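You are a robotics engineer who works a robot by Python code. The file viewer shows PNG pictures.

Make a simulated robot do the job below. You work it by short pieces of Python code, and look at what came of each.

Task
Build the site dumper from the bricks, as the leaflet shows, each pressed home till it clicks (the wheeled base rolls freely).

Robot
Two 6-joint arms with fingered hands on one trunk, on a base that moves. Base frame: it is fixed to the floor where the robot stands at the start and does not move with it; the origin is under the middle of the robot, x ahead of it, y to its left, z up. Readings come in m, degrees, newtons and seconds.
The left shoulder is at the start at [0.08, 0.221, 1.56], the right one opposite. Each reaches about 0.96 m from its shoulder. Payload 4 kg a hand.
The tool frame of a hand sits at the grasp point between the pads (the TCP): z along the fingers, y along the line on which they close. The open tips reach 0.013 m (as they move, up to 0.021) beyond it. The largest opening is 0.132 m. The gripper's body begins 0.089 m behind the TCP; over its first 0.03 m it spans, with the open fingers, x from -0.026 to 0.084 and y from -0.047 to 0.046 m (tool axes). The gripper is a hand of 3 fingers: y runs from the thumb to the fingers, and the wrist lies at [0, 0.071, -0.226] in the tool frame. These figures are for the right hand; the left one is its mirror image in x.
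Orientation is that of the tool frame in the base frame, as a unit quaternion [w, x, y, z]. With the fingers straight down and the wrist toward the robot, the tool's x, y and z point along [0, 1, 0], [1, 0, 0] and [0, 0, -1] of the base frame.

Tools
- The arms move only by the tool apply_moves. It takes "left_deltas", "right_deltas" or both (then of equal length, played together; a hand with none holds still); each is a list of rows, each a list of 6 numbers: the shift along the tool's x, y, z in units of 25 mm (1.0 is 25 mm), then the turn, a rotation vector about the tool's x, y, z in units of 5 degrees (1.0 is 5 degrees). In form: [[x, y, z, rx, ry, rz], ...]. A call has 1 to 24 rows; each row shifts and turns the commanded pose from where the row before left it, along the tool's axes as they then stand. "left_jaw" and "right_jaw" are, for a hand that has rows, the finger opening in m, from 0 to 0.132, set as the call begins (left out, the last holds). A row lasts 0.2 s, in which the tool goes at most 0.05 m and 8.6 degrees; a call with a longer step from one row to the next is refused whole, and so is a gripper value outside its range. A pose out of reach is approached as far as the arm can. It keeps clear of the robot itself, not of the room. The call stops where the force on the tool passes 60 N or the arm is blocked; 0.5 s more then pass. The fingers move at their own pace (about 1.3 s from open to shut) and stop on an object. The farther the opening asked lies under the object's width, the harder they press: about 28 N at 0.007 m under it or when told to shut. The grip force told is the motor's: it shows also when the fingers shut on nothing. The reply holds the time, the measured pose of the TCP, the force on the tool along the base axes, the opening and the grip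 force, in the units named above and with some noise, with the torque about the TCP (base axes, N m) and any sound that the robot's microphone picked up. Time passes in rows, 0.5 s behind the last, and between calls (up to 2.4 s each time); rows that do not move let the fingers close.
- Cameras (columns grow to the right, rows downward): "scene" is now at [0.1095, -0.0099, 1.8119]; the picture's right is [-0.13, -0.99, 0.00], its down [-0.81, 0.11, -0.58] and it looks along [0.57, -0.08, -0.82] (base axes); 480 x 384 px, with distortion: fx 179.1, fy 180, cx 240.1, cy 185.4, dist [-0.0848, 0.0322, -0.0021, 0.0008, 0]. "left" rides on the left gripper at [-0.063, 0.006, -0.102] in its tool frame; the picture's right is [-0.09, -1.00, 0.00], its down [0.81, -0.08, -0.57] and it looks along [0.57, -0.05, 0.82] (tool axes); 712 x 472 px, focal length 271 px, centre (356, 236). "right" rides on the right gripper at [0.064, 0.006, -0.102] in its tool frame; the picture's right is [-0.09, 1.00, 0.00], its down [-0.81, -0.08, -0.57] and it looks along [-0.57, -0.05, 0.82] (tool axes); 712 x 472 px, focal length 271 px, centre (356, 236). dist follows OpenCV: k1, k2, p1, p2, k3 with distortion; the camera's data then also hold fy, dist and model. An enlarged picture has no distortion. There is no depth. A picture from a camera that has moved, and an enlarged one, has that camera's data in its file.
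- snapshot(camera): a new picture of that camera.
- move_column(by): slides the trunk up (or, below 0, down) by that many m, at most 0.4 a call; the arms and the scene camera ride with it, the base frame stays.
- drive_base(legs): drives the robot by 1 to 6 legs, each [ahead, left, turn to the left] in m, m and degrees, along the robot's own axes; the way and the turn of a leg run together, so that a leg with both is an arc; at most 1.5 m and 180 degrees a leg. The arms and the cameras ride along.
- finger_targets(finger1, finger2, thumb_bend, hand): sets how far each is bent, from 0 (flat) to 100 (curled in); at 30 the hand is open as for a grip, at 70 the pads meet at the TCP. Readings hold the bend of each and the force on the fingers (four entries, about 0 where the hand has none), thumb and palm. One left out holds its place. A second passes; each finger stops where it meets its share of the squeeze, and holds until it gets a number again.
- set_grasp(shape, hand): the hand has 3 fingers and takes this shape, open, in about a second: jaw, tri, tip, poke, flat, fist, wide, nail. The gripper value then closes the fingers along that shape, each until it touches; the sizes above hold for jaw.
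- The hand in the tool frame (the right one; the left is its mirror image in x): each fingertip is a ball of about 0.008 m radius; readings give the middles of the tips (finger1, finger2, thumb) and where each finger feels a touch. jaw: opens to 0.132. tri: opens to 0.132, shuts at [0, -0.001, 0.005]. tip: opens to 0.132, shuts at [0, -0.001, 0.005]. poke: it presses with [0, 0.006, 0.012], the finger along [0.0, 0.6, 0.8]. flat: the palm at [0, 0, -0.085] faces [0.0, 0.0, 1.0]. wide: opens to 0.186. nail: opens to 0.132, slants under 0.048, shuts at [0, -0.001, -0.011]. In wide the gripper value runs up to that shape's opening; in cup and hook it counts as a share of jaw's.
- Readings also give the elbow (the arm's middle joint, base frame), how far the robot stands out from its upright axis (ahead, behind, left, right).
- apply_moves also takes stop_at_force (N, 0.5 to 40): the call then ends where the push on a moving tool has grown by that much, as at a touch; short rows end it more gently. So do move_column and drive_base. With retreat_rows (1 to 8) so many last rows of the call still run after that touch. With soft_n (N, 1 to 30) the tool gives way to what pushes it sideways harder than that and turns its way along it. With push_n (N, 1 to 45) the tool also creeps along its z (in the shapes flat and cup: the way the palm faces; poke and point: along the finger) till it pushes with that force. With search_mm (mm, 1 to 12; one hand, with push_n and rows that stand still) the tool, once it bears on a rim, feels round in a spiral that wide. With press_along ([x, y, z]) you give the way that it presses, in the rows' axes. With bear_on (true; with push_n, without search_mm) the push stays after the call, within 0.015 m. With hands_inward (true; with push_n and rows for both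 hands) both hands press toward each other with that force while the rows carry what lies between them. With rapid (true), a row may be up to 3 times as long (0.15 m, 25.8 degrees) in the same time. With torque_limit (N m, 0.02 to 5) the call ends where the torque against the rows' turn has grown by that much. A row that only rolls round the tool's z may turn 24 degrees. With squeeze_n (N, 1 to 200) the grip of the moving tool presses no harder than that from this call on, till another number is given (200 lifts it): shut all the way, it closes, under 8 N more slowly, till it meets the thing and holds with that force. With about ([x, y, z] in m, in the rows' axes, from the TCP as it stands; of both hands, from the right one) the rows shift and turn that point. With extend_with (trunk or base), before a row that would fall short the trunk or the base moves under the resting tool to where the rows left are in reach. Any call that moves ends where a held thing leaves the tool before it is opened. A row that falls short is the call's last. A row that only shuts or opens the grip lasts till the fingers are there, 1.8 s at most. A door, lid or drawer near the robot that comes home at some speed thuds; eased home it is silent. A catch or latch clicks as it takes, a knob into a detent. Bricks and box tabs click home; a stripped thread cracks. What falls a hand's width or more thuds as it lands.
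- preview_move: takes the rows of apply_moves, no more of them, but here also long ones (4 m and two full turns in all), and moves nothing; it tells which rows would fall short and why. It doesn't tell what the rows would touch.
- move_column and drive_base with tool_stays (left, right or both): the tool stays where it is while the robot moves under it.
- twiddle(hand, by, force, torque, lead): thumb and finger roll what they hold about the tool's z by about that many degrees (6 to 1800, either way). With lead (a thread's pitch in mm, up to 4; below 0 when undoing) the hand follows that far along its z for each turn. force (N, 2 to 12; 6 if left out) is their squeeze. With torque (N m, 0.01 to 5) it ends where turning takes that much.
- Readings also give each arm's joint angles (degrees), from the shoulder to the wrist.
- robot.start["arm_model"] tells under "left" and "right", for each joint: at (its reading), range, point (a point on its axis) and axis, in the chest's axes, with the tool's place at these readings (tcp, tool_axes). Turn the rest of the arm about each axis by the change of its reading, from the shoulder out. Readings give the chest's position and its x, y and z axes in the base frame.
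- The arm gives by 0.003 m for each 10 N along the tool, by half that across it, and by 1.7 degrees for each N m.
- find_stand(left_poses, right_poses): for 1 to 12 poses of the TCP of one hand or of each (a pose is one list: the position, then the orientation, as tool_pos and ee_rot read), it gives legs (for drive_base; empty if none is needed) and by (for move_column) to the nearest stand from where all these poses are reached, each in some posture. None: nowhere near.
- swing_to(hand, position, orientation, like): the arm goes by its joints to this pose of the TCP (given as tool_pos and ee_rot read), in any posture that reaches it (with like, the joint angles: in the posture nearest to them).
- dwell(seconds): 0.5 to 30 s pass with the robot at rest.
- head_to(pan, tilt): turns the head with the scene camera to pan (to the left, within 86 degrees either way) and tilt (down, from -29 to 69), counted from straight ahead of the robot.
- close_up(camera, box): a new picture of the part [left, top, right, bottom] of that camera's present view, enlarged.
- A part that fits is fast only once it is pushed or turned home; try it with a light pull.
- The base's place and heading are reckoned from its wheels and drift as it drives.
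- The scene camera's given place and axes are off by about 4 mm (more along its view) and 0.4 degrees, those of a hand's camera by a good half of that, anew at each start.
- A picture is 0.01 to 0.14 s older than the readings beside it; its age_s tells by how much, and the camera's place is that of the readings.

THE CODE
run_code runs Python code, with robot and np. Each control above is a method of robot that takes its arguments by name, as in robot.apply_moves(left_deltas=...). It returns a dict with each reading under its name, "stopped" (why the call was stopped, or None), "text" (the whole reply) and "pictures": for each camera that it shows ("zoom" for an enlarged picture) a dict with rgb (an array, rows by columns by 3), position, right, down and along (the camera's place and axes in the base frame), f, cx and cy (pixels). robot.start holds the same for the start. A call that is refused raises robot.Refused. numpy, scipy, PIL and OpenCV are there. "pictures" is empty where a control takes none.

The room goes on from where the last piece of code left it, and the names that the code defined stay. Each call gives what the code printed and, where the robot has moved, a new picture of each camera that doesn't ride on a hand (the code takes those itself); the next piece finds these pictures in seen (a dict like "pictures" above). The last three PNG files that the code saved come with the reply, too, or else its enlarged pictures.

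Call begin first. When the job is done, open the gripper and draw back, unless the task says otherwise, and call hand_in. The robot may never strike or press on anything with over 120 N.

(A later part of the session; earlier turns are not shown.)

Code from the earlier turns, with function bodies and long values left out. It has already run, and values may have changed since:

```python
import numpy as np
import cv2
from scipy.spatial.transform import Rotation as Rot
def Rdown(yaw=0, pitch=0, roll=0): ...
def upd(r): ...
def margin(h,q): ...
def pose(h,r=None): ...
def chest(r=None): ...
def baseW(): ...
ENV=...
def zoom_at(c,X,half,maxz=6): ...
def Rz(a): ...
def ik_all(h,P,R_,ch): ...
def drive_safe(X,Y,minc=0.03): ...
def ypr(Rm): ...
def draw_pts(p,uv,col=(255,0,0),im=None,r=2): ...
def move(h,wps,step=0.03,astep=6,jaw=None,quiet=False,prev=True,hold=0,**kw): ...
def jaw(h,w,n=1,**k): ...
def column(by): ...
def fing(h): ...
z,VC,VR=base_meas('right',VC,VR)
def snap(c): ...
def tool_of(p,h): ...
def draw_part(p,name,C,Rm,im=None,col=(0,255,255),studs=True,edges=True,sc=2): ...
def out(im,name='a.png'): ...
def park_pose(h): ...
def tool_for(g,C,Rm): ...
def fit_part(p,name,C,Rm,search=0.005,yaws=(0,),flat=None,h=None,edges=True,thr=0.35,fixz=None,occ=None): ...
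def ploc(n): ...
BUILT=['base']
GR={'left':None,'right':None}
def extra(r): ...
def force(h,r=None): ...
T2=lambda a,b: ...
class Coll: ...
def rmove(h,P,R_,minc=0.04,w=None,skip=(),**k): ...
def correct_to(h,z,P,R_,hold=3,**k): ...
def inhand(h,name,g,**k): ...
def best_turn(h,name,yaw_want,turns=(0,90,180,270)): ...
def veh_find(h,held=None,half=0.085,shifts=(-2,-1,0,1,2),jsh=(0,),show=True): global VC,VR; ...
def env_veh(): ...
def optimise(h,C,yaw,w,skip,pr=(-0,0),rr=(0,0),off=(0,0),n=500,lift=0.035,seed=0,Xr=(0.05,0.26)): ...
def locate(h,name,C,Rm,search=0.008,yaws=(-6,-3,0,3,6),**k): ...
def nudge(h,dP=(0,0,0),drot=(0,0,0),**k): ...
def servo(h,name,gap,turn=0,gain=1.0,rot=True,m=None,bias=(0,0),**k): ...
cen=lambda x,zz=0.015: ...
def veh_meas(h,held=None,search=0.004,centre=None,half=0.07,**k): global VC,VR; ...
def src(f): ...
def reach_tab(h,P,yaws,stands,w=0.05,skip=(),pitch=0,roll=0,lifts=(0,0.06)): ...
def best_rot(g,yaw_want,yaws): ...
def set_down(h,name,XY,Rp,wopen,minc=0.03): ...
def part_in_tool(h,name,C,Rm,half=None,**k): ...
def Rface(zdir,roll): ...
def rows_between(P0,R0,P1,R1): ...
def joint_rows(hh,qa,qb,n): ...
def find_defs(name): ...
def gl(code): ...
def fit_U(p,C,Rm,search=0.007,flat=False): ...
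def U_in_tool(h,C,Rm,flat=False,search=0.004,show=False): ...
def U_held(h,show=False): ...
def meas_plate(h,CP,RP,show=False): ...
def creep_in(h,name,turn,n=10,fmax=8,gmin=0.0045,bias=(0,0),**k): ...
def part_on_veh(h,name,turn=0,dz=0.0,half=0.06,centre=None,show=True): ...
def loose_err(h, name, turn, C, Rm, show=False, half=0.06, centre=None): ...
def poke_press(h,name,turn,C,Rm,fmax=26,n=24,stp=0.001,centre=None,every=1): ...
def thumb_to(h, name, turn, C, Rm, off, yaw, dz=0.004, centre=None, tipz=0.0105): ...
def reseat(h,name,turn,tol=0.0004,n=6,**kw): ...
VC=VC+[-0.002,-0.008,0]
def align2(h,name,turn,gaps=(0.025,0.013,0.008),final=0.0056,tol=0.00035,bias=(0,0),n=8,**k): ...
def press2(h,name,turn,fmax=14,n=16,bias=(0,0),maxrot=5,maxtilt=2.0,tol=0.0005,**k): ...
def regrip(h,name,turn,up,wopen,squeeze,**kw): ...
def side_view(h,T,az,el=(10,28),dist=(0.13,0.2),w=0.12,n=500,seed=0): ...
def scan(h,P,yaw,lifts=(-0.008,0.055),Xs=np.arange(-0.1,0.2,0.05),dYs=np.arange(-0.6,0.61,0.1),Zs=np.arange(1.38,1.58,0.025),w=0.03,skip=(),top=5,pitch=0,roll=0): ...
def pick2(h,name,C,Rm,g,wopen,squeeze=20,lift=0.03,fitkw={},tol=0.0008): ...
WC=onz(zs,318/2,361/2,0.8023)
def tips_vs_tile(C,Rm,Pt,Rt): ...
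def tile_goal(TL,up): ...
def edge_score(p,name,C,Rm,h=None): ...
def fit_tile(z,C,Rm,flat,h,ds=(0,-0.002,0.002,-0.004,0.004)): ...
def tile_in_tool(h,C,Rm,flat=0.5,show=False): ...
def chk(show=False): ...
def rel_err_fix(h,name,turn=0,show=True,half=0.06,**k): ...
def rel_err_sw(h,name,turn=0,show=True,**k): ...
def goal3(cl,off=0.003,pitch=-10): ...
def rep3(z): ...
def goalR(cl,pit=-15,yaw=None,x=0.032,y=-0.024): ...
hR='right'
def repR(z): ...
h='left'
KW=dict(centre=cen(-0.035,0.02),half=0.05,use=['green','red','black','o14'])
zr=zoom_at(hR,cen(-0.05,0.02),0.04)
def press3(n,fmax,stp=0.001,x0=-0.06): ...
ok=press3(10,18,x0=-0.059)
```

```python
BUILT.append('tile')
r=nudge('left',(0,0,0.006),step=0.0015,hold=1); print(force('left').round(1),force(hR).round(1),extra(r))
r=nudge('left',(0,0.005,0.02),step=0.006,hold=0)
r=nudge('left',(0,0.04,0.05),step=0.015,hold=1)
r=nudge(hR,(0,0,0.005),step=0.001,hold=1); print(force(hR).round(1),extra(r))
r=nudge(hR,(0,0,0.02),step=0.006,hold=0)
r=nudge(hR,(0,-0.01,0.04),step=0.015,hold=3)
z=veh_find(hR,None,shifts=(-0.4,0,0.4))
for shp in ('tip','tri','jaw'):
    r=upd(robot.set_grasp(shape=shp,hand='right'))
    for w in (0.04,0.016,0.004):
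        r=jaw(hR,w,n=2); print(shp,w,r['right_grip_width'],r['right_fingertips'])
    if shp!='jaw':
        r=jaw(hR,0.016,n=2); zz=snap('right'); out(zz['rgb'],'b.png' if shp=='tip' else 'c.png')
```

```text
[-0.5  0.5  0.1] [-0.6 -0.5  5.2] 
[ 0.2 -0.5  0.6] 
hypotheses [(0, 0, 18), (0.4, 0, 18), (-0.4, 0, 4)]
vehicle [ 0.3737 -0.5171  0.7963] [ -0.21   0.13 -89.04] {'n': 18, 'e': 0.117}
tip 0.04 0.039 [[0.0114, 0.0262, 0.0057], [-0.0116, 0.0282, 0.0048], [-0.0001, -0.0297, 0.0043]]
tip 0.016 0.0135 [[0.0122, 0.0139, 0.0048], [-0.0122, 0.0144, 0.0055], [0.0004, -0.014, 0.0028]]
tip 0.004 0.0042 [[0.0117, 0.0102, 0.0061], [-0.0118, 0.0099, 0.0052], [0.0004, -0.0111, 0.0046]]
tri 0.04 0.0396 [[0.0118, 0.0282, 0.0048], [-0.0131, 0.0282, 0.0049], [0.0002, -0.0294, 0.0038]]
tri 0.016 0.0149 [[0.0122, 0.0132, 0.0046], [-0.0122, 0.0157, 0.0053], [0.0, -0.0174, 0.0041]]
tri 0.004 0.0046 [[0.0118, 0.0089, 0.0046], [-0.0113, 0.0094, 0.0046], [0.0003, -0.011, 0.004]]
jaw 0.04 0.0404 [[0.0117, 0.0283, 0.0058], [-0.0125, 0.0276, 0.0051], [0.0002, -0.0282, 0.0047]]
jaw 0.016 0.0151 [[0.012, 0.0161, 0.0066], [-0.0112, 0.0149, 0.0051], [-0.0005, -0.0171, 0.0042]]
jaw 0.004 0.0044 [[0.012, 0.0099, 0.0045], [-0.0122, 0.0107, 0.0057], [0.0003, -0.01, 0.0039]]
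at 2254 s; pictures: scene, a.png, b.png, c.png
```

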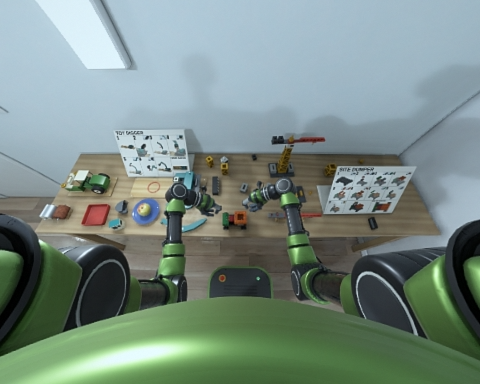

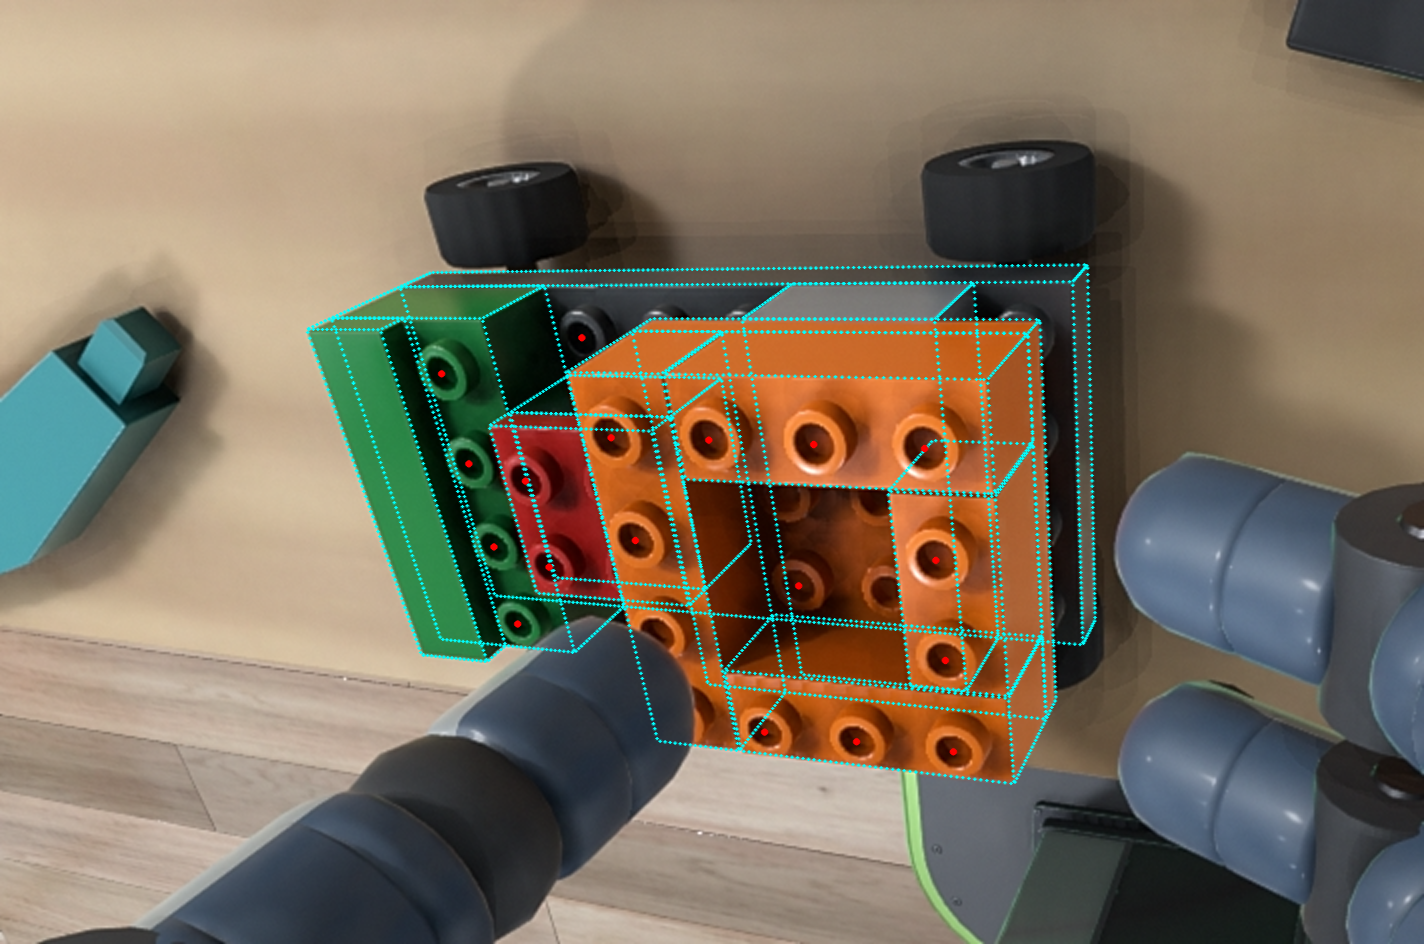

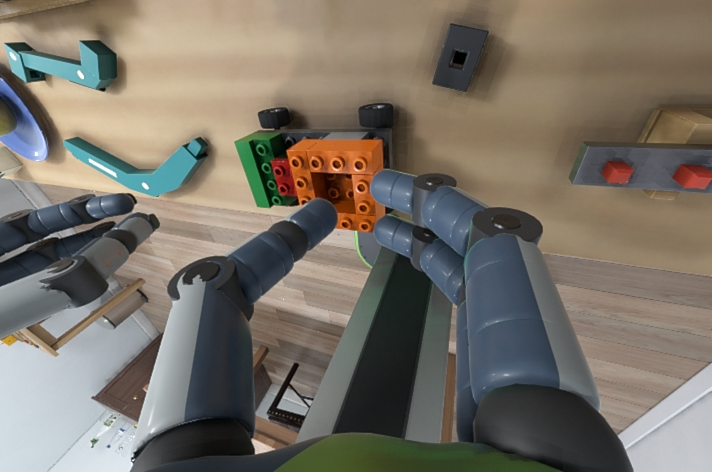

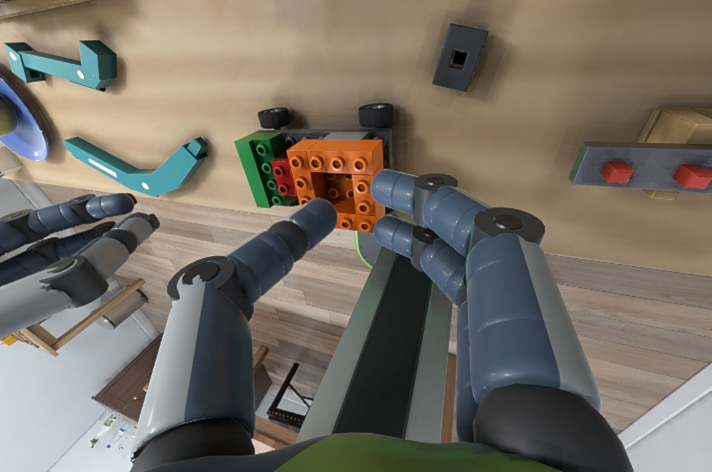

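```python
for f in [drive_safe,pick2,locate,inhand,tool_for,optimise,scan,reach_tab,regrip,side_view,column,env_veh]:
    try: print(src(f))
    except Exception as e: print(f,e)
print(WC,ENV['win'],ENV['round'],baseW())
```

```text
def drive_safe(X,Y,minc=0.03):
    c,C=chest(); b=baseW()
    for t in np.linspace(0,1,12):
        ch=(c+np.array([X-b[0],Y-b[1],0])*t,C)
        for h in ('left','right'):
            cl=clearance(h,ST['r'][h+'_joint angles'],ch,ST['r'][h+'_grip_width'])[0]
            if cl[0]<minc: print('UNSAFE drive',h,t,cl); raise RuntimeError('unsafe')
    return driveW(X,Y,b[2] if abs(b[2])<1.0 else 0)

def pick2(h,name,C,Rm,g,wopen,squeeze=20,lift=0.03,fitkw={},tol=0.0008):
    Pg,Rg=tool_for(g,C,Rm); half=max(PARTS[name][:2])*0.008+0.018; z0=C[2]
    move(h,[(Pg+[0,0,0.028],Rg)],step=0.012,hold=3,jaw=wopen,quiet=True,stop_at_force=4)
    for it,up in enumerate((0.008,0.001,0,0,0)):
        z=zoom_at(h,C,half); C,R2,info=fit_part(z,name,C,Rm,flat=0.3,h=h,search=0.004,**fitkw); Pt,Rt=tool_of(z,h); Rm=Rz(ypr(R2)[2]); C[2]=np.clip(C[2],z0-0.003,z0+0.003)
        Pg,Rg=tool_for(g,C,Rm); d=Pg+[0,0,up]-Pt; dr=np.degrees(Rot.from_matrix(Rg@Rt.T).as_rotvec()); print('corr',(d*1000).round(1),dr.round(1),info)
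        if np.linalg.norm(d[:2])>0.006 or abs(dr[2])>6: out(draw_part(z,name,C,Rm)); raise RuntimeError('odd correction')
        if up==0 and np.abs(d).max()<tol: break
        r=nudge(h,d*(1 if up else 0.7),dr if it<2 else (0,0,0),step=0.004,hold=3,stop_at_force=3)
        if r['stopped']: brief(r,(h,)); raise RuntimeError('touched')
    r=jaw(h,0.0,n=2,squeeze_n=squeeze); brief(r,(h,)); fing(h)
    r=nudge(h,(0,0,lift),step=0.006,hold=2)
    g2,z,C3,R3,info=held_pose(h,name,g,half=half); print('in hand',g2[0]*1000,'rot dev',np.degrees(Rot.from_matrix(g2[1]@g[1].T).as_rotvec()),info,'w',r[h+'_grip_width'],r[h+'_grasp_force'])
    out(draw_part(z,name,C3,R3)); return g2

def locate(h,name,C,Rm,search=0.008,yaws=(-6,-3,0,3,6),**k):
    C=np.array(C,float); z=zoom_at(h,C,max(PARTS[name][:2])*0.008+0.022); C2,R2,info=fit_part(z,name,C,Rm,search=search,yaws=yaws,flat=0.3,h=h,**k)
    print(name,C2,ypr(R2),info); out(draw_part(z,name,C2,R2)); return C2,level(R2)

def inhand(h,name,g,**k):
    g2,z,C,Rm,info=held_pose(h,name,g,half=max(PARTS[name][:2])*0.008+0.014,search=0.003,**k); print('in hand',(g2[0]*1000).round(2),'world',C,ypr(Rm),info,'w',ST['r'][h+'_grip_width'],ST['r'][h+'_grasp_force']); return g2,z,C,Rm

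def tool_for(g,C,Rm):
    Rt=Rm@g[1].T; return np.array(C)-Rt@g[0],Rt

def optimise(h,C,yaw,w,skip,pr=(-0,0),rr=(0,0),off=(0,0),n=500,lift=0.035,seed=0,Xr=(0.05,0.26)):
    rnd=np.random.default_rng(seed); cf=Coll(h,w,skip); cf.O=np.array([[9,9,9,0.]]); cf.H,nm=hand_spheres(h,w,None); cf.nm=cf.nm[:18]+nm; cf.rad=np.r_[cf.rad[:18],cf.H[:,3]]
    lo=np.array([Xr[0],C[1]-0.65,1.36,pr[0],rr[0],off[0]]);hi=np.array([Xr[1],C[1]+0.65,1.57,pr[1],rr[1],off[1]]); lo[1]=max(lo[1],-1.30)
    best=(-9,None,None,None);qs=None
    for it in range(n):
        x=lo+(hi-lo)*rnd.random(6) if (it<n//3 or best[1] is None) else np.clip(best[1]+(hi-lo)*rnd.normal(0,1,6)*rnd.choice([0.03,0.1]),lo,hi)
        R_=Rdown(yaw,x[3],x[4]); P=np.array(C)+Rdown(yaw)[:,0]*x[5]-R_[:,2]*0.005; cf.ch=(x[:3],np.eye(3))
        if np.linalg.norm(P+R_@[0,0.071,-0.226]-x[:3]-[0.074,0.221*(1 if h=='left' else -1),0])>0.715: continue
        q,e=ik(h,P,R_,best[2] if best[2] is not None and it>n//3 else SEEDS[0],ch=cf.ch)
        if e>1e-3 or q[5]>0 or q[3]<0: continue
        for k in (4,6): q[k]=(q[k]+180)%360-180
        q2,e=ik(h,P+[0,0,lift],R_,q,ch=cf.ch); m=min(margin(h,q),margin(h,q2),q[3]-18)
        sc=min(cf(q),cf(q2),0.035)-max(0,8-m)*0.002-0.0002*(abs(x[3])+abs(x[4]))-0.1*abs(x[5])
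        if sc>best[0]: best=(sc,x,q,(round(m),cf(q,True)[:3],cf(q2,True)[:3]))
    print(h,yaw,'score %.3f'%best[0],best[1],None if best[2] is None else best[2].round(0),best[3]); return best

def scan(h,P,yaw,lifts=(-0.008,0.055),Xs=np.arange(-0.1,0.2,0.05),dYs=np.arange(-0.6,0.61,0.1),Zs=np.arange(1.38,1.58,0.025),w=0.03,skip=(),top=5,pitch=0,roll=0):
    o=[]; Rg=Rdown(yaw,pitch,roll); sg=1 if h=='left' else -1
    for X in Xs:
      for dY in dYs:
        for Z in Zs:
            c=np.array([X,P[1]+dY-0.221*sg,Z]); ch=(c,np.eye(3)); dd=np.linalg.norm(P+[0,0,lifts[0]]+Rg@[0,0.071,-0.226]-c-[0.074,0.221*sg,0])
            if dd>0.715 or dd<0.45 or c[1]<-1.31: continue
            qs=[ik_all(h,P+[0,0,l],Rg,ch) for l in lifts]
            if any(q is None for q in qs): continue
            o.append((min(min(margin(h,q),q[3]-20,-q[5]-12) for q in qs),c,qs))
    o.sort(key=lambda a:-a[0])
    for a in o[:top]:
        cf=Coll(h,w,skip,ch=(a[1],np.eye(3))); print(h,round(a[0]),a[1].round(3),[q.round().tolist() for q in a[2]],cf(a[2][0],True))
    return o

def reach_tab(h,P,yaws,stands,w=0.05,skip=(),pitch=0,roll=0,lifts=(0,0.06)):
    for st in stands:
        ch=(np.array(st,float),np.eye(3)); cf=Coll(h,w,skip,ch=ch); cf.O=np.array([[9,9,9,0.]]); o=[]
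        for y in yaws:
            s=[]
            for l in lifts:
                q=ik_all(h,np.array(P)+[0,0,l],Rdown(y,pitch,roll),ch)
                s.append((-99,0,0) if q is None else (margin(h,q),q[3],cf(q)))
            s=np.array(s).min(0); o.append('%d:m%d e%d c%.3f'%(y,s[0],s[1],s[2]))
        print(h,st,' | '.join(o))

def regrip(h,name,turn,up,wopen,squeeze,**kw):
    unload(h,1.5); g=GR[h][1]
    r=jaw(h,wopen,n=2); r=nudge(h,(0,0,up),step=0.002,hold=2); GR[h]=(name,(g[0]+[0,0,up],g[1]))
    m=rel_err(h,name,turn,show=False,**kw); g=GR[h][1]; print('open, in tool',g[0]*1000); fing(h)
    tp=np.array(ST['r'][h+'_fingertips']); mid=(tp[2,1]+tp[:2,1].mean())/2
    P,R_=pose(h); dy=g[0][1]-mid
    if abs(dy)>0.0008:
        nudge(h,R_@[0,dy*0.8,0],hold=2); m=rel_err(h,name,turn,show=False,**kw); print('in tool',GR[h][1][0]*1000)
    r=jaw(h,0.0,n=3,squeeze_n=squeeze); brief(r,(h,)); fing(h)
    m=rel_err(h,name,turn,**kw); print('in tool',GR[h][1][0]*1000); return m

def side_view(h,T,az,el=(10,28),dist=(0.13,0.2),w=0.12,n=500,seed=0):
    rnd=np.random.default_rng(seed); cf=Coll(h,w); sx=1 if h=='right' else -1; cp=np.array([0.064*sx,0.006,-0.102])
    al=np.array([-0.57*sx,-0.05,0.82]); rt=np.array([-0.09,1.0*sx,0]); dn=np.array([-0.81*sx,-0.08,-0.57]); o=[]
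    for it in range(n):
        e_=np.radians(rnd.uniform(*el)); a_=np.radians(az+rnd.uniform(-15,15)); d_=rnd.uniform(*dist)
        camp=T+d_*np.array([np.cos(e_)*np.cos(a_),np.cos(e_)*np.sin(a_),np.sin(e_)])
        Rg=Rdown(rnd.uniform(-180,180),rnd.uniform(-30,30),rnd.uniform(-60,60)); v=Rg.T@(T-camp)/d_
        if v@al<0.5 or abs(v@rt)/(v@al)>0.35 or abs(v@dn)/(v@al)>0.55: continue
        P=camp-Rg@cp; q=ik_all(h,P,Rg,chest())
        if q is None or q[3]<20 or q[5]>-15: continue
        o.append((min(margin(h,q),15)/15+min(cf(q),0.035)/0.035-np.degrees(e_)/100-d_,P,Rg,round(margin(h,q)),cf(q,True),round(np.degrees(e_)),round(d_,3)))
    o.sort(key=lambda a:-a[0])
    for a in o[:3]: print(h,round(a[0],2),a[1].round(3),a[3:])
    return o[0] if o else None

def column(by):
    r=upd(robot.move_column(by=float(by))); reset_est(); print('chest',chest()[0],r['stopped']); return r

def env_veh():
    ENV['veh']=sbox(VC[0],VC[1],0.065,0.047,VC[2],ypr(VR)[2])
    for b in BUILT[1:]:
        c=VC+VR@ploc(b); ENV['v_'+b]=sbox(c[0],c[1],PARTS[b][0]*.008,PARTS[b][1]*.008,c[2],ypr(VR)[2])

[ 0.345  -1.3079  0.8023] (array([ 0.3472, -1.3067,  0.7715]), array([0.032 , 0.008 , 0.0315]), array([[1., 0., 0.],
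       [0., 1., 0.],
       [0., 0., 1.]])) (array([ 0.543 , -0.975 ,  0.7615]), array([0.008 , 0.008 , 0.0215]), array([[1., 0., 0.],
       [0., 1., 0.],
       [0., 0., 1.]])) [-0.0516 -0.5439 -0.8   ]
at 2254 s; pictures: none, as the robot has not moved
```

```python
env_veh()
for hh in ('right','left'):
    P,R_=pose(hh); nudge(hh,(0,0.03 if hh=='left' else -0.03,0.05),step=0.02,hold=0)
    r=rmove(hh,*park_pose(hh),minc=0.04,step=0.04,astep=7,quiet=True); print(hh,r['stopped'],pose(hh)[0])
r=drive_safe(-0.07,-1.28); print(baseW(),chest()[0])
reach_tab('right',WC,(-90,90),[chest()[0]],w=0.04,skip=('win',),lifts=(-0.01,0.07))
reach_tab('left',WC,(-90,90),[chest()[0]],w=0.04,skip=('win',),lifts=(-0.01,0.07))
```

```text
route 2 min clearance 0.040 []
right None [ 0.501  -0.7626  1.2849]
route 2 min clearance 0.040 []
left None [ 0.5088 -0.3468  1.2828]
base [0.9464, -0.8955, 49.1] un [ 1.3005 -0.0682] None
baseW [-0.0686 -1.3011 -0.5   ]
[-0.0686 -1.3011 -0.5   ] [-0.0636 -1.2986  1.4891]
right [-0.0636 -1.2986  1.4891] -90:m36 e80 c0.020 | 90:m-1 e65 c0.020
left [-0.0636 -1.2986  1.4891] -90:m-1 e62 c0.020 | 90:m38 e79 c0.020
at 2272 s; pictures: scene
```

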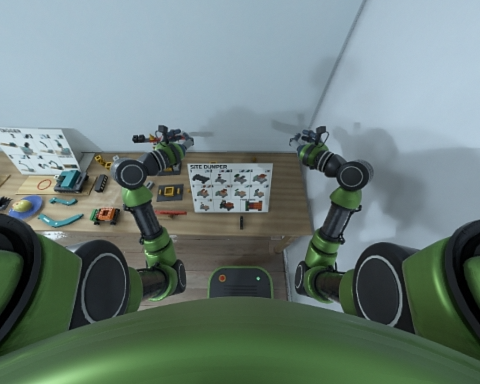

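```python
h='right'
Rg=Rdown(-90); r=rmove(h,WC+[0,0,0.11],Rg,minc=0.04,jaw=0.045,hold=3)
zz=snap(h); out(zz['rgb'],'b.png')
print(ENV['leaflet'])
z=robot.close_up(camera='scene',box=[185,155,280,220])['pictures']['zoom']; out(z['rgb'],'c.png')
WC2,WR=locate(h,'win',WC,Rz(90),search=0.012)
```

```text
route 2 min clearance 0.040 []
t=2279.4 stop=None
 right P=[ 0.3434 -1.3083  0.9108] F=[-0.3  0.4  0. ] M=[ 0.01 -0.03  0.01] w=0.0442 g=0.0 q=[-23.9, -3.2, 0.0, 103.7, 36.5, -83.7, 114.5]
(array([ 0.487, -1.246,  0.889]), array([0.005, 0.218, 0.154]), array([[ 0.8726,  0.    ,  0.4884],
       [ 0.    ,  1.    ,  0.    ],
       [-0.4884,  0.    ,  0.8726]]))
win [ 0.3452 -1.309   0.8014] [-0.04  0.59 89.84] {'n': 4, 'es': 0.018, 'ee': 0.079, 'gap': 0.13}
at 2279 s; pictures: scene, b.png, c.png, a.png
```

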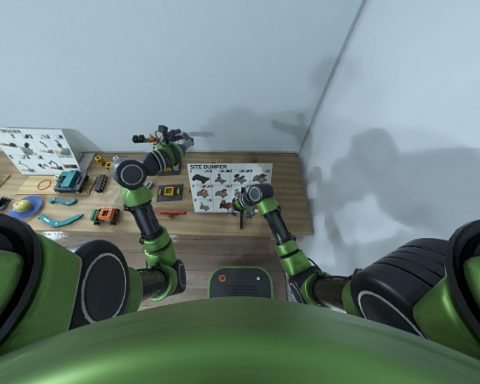

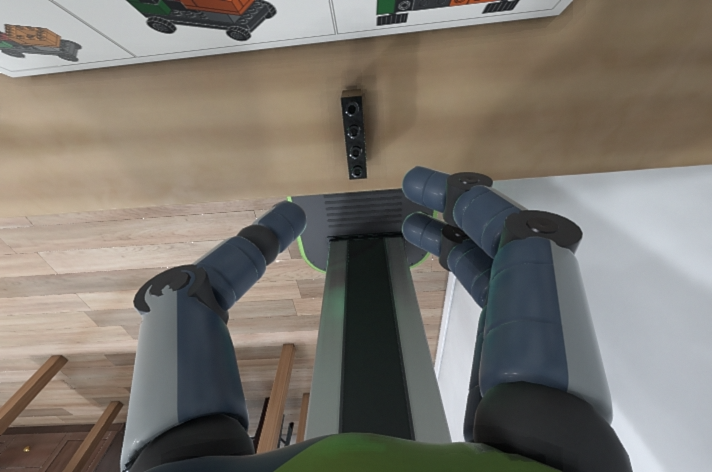

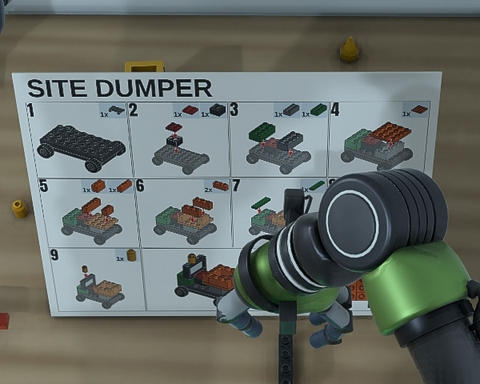

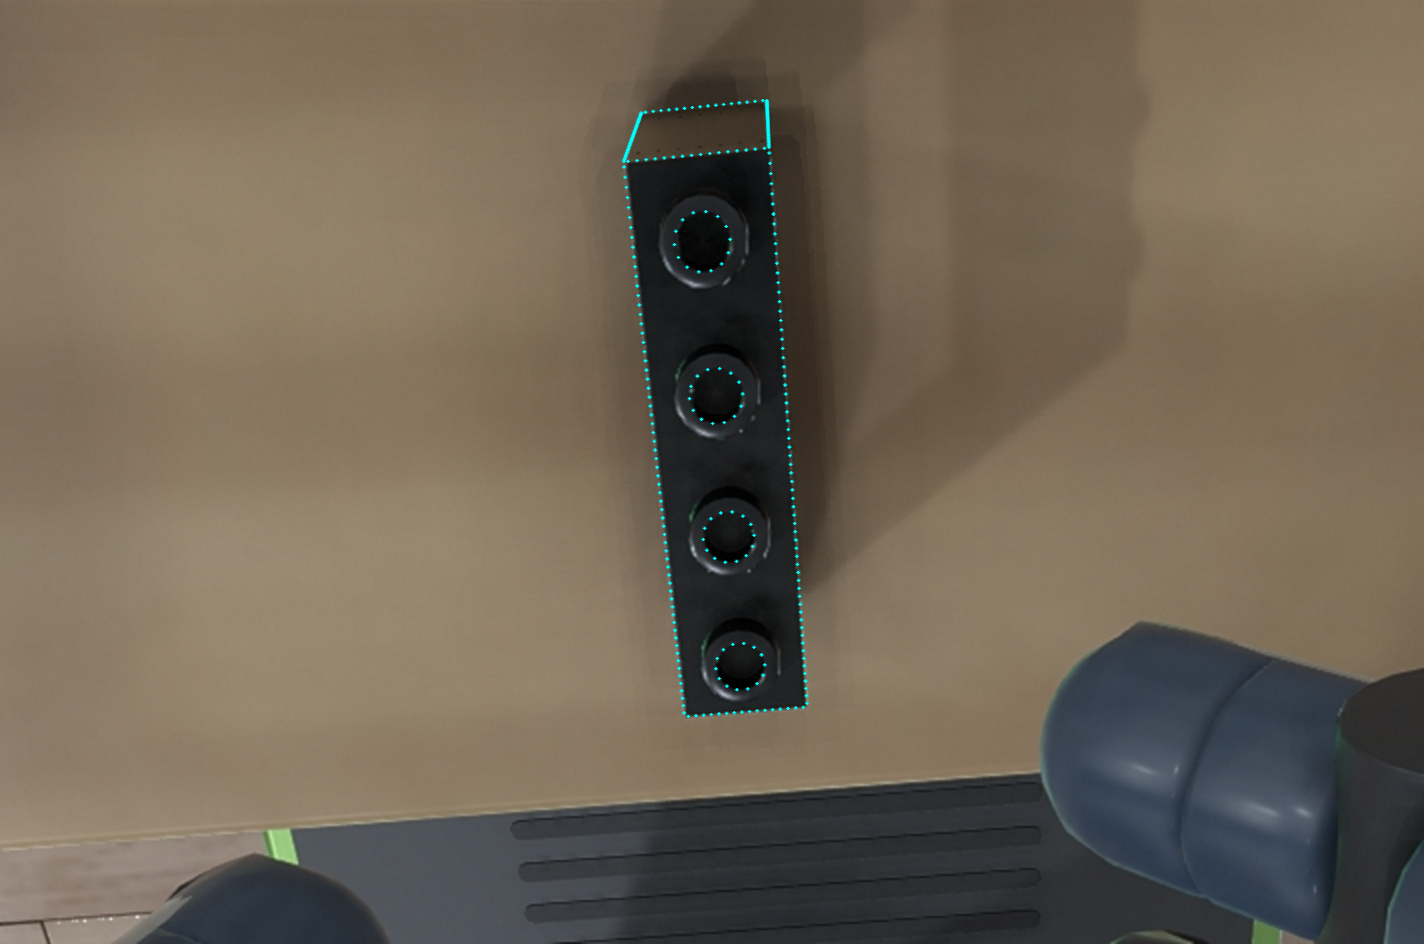

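```python
gW=(np.array([0,-0.0003,-0.0145]),Rdown(-90).T@Rz(90))
Pg,Rg=tool_for(gW,WC2,WR)
r=move(h,[(Pg+[0,0,0.05],Rg)],step=0.015,hold=2,quiet=True)
g2=pick2(h,'win',WC2,WR,gW,0.034,squeeze=20,lift=0.012)
print(force(h).round(1)); fing(h)
```

```text
corr [  2.3   1.6 -17.3] [-0.2 -0.1 -0.6] {'n': 4, 'es': 0.038, 'ee': 0.067, 'gap': 0.15}
corr [-2.  -0.7 -7.9] [-0.   0.1  0.4] {'n': 4, 'es': 0.038, 'ee': 0.063, 'gap': 0.11}
corr [ 0.6 -0.2 -0.4] [-0.   0.1 -0. ] {'n': 4, 'es': 0.044, 'ee': 0.067, 'gap': 0.12}
t=2287.9 stop=None
 right P=[ 0.3465 -1.3092  0.7878] F=[ 0.4 -0.5 -0.5] M=[ 0.04 -0.    0.03] w=0.0004 g=20.9 q=[-23.9, -1.0, 0.0, 80.7, 39.7, -66.9, 101.6]
   tips [[0.0121, 0.007, 0.0044], [-0.0119, 0.0069, 0.0041], [0.0, -0.0057, 0.0037]] ff [9.0, 8.7, 0.1, 0.0, 17.7, 0.0] {'right_touch': [[0.0103, 0.002, 0.0031], [-0.0128, 0.0024, 0.0031], [-0.0003, -0.0004, 0.0027]]}
in hand [ -0.4009   3.5386 -16.4104] rot dev [ 2.5697 -1.8917 -1.3202] {'n': 3, 'es': 0.019, 'ee': 0.081, 'gap': 0.0} w 0.0004 20.1
[ 0.1 -0.2  0. ]
   tips [[0.0121, 0.007, 0.0044], [-0.0119, 0.0069, 0.0041], [0.0, -0.0057, 0.0037]] ff [9.0, 8.7, 0.0, 0.0, 17.7, 0.0] {'right_touch': [[0.0113, 0.0018, 0.0045], [-0.0126, 0.0021, 0.0026], [-0.0003, -0.0003, 0.0036]]}
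at 2289 s; pictures: scene, a.png
```

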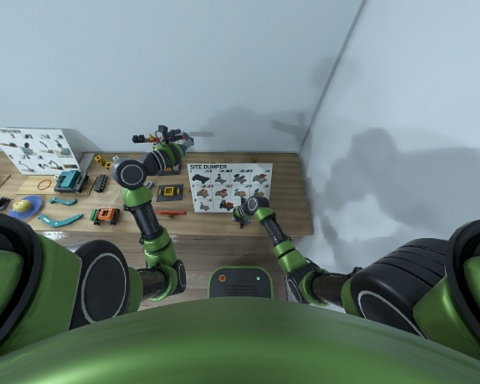

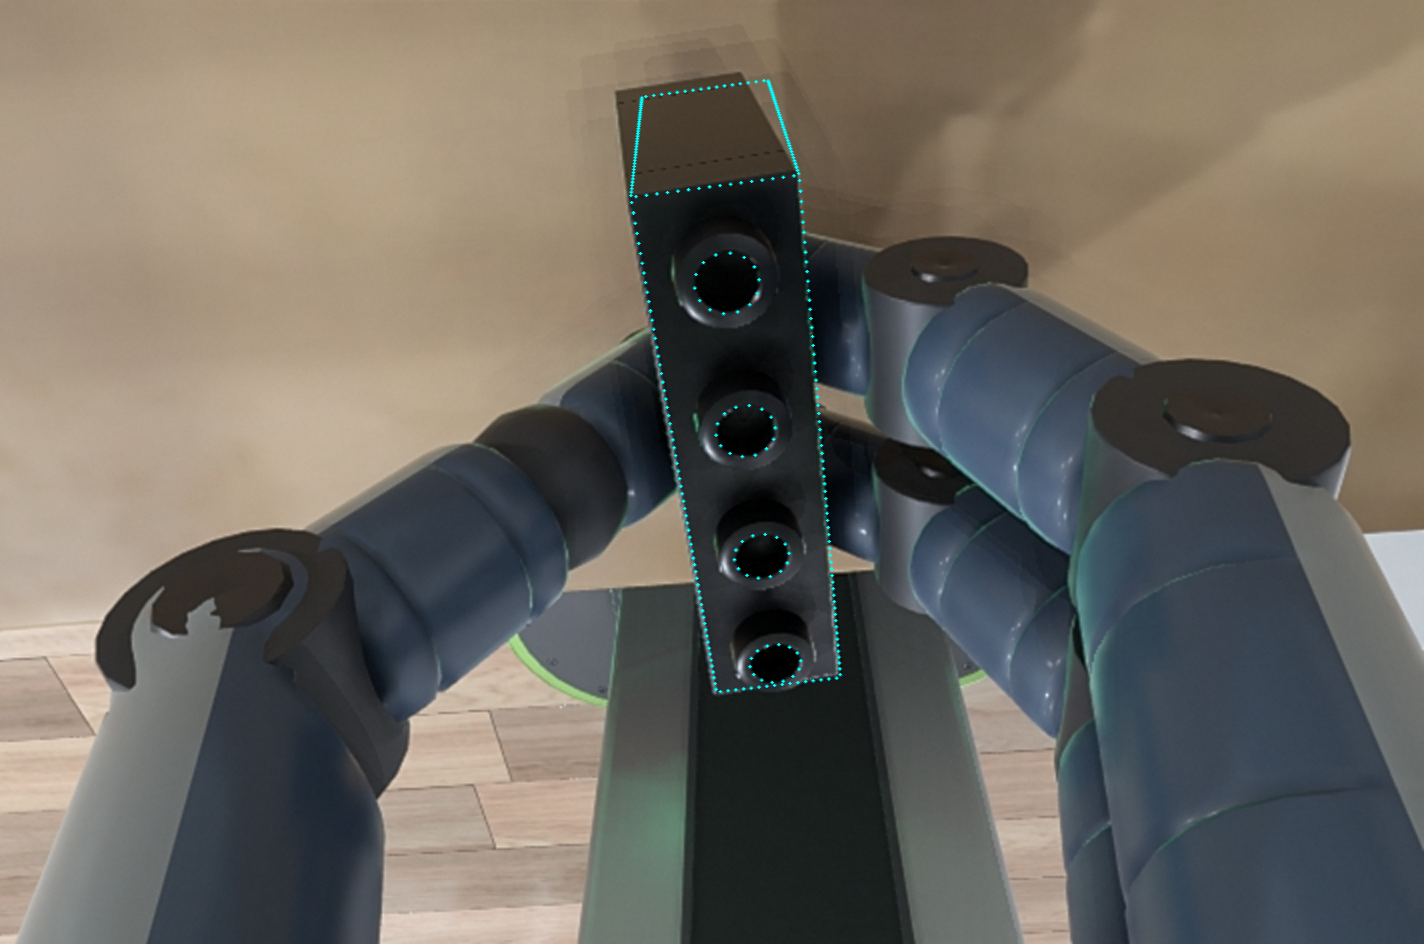

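```python
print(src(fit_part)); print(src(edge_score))
z=zoom_at(h,pose(h)[0],0.045); Pt,Rt=tool_of(z,h); res=[]
for a in (-12,-8,-4,0,4,8,12):
    R0=Rt@Rot.from_euler('x',a,degrees=True).as_matrix()@g2[1]
    C3,R3,info=fit_part(z,'win',Pt+Rt@g2[0],R0,h=h,search=0.003); sc=edge_score(z,'win',C3,R3,h)
    gg=(Rt.T@(C3-Pt),Rt.T@R3); res.append((sc,gg,C3,R3)); print(a,(gg[0]*1000).round(2),np.degrees(Rot.from_matrix(gg[1]@gW[1].T).as_rotvec()).round(1),info,round(sc,4))
res.sort(key=lambda a:-a[0]); g2=res[0][1]; out(draw_part(z,'win',res[0][2],res[0][3]))
```

```text
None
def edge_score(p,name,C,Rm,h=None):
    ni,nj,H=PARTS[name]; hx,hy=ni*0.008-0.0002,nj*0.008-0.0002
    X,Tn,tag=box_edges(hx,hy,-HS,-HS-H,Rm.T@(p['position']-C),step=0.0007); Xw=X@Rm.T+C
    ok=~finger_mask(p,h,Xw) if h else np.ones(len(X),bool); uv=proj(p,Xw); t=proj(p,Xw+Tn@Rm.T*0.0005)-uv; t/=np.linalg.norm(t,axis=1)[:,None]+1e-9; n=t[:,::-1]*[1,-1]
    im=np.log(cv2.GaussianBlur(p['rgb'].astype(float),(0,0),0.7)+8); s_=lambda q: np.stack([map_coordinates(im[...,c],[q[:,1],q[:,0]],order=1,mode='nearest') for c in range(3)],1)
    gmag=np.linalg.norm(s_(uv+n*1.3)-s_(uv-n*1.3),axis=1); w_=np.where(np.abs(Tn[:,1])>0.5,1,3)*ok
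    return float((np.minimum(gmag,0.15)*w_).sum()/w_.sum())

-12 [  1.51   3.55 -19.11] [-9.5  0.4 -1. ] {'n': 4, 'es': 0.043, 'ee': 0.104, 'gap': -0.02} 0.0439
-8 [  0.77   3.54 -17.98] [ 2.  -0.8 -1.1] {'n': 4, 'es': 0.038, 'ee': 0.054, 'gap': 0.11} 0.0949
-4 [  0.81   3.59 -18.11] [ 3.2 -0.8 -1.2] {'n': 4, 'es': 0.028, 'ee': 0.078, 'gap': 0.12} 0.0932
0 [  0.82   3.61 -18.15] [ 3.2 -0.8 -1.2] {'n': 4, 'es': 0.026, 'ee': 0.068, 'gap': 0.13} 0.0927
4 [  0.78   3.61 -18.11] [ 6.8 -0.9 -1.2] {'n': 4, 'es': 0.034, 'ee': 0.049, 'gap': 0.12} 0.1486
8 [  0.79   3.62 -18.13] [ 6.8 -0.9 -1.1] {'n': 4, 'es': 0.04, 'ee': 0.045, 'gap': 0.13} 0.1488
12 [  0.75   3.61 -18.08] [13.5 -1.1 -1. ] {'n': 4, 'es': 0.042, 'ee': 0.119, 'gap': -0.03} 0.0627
at 2289 s; pictures: a.png
```

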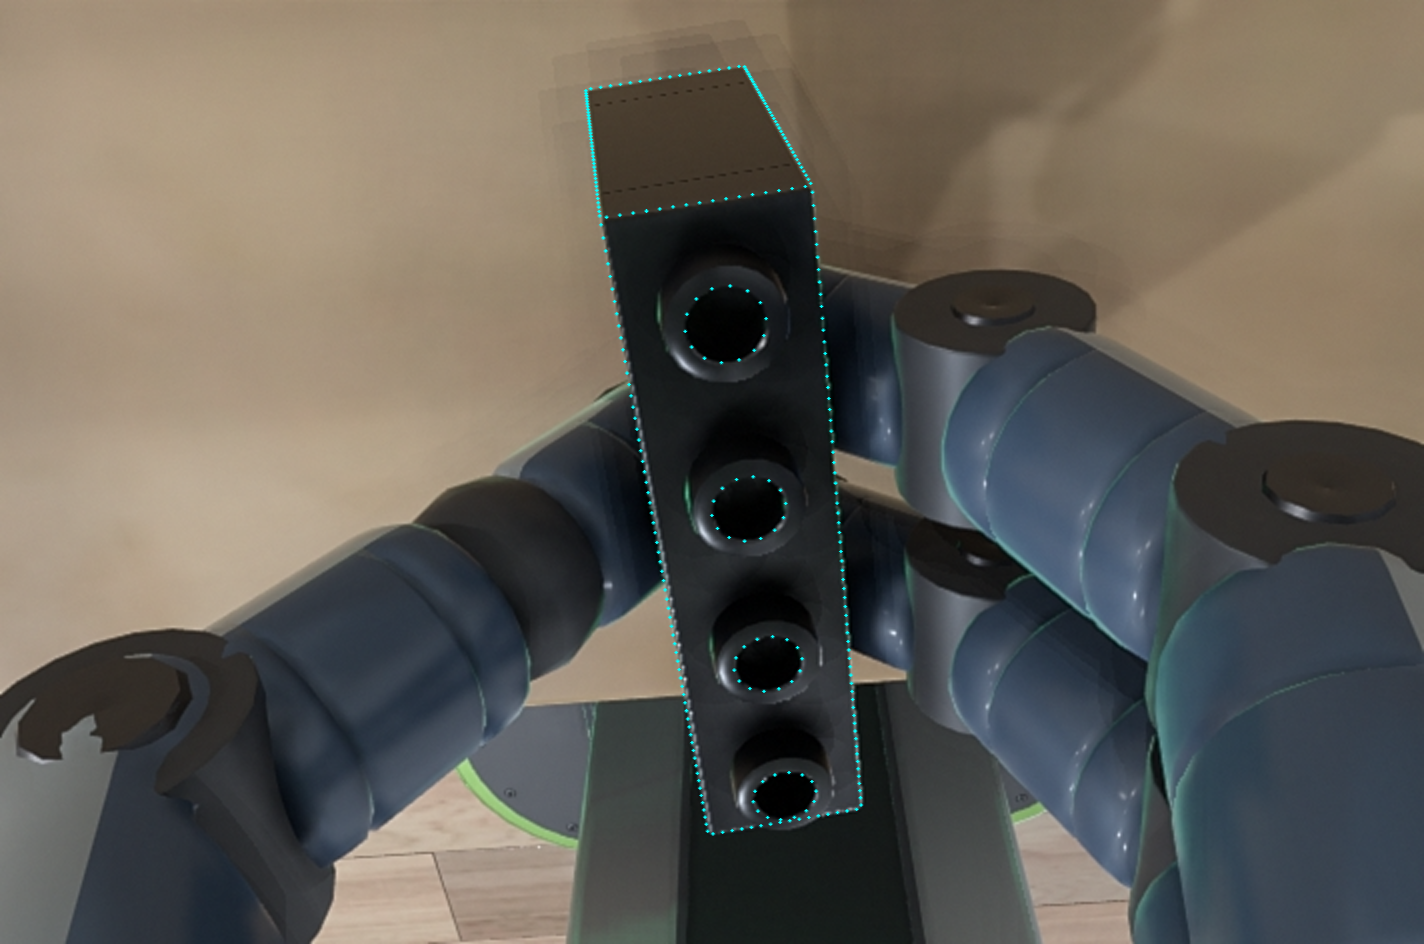

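```python
GR[h]=('win',g2); ENV.pop('win',None)
r=nudge(h,(-0.01,0,0.09),step=0.012,hold=1)
r=rmove(h,*park_pose(h),minc=0.04,step=0.025,astep=5,hold=2); fing(h)
z=robot.close_up(camera='scene',box=[190,185,235,217])['pictures']['zoom']; out(cv2.resize(z['rgb'],None,fx=2,fy=2,interpolation=cv2.INTER_CUBIC),'a.png')
z=robot.close_up(camera='scene',box=[228,183,273,215])['pictures']['zoom']; out(cv2.resize(z['rgb'],None,fx=2,fy=2,interpolation=cv2.INTER_CUBIC),'b.png')
import glob,os
print(sorted(glob.glob('*.png'))[:60])
```

```text
route 2 min clearance 0.040 []
t=2298.4 stop=None
 right P=[ 0.4882 -1.5156  1.2824] F=[ 0.4 -0.   0.4] M=[-0.   -0.01  0.  ] w=0.0004 g=20.6 q=[14.1, -0.4, 0.0, 142.9, 55.1, -85.1, 69.2]
   tips [[0.0119, 0.0065, 0.0034], [-0.0119, 0.0069, 0.0041], [0.0, -0.0057, 0.0037]] ff [9.8, 8.6, 0.0, 0.0, 18.0, 0.0] {'right_touch': [[0.0113, 0.0026, 0.0032], [-0.012, 0.0024, 0.0031], [0.0, -0.0002, 0.0035]]}
['a.png', 'b.png', 'c.png', 'r.png', 's.png', 'z.png', 'z2.png', 'zh.png']
at 2298 s; pictures: scene, a.png, b.png
```

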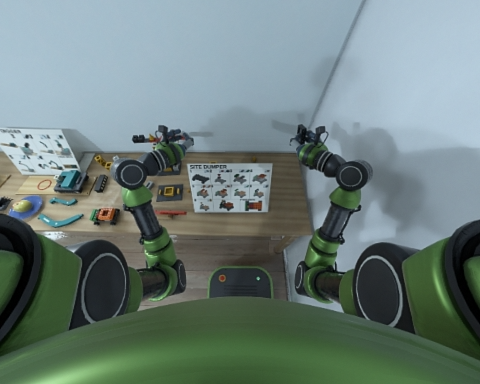

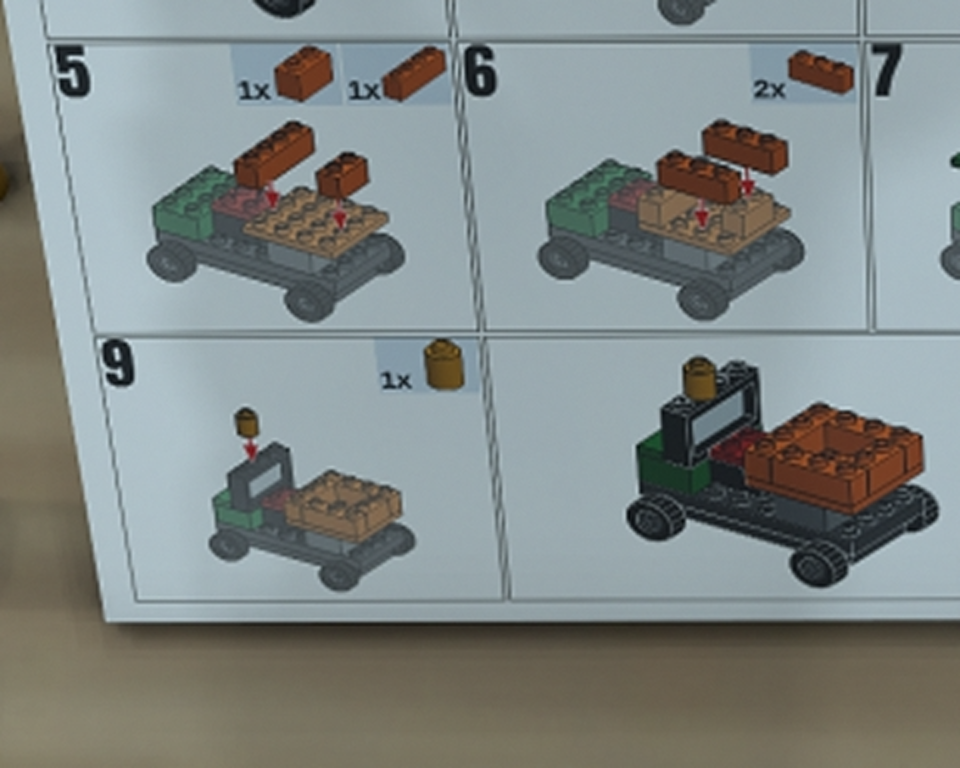

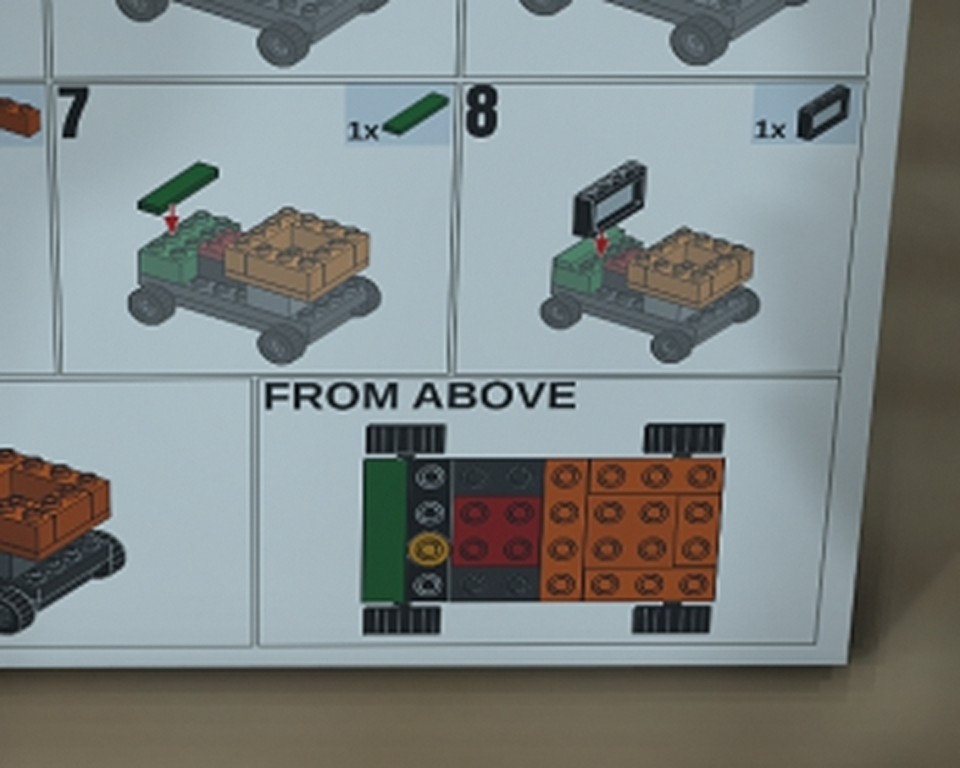

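```python
r=drive_safe(-0.06,-0.53); print(baseW(),chest()[0]); fing(h)
t,Pd,Rd=best_turn(h,'win',-90,turns=(0,180)); print(t,Pd,ypr(Rd)); tW=t
for l in (0,0.06): 
    q=ik_all(h,Pd+[0,0,l],Rd,chest()); print(q.round(0),margin(h,q),Coll(h)(q,True))
r=rmove(h,Pd+[0,0,0.06],Rd,minc=0.035,step=0.025,astep=5,hold=3)
g2,z,C3,R3=inhand(h,'win',GR[h][1]); print(np.degrees(Rot.from_matrix(g2[1]@gW[1].T).as_rotvec()).round(1),edge_score(z,'win',C3,R3,h)); out(draw_part(z,'win',C3,R3),'b.png')
z=veh_find(h,GR[h],shifts=(-1,-0.5,0,0.5,1),jsh=(-0.5,0,0.5))
```

```text
base [0.3683, -0.3818, 49.2] un [ 0.5277 -0.0519] None
baseW [-0.0521 -0.5279 -0.4   ]
[-0.0521 -0.5279 -0.4   ] [-0.0493 -0.5268  1.4892]
   tips [[0.0118, 0.0057, 0.004], [-0.0119, 0.0069, 0.0041], [0.0, -0.0057, 0.0037]] ff [9.4, 8.7, 0.0, 0.0, 17.8, 0.0] {'right_touch': [[0.01, 0.001, 0.0031], [-0.0124, 0.0018, 0.0035], [-0.0004, -0.001, 0.0026]]}
180 [ 0.3728 -0.4758  0.8355] [173.19  -1.01  -0.12]
[-34.   6.   0.  82.  29. -70. 118.] 45.45612851413364 (-0.006, 'v_green', 'tip', 0.211, 0.199)
[-34.   5.   0.  93.  27. -79. 122.] 36.47703890345065 (0.045, 'v_o14', 'tip', 0.167, 0.198)
route 2 min clearance 0.035 []
t=2311.5 stop=None
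 right P=[ 0.3716 -0.4748  0.8933] F=[ 0.2  0.2 -0.3] M=[ 0.02 -0.04 -0.04] w=0.0005 g=20.3 q=[-34.4, 4.3, 0.0, 93.4, 27.2, -78.2, 122.4]
in hand [  0.69   2.89 -17.94] world [ 0.3709 -0.4733  0.9105] [-0.52  0.54 91.7 ] {'n': 4, 'es': 0.034, 'ee': 0.131, 'gap': 0.09} w 0.0005 20.3
[ 6.1 -0.3 -1.5] 0.1474279374700809
hypotheses [(-0.5, 0, 17), (-0.5, 0.5, 17), (0, 0, 17), (0, 0.5, 17), (0.5, 0, 9), (0.5, 0.5, 9), (1, 0, 9), (1, 0.5, 9), (-1, 0.5, 7), (-1, 0, 6), (-0.5, -0.5, 6), (0, -0.5, 6)]
vehicle [ 0.3787 -0.5123  0.796 ] [ -0.37   0.62 -89.16] {'n': 17, 'e': 0.146}
at 2312 s; pictures: scene, b.png, a.png
```

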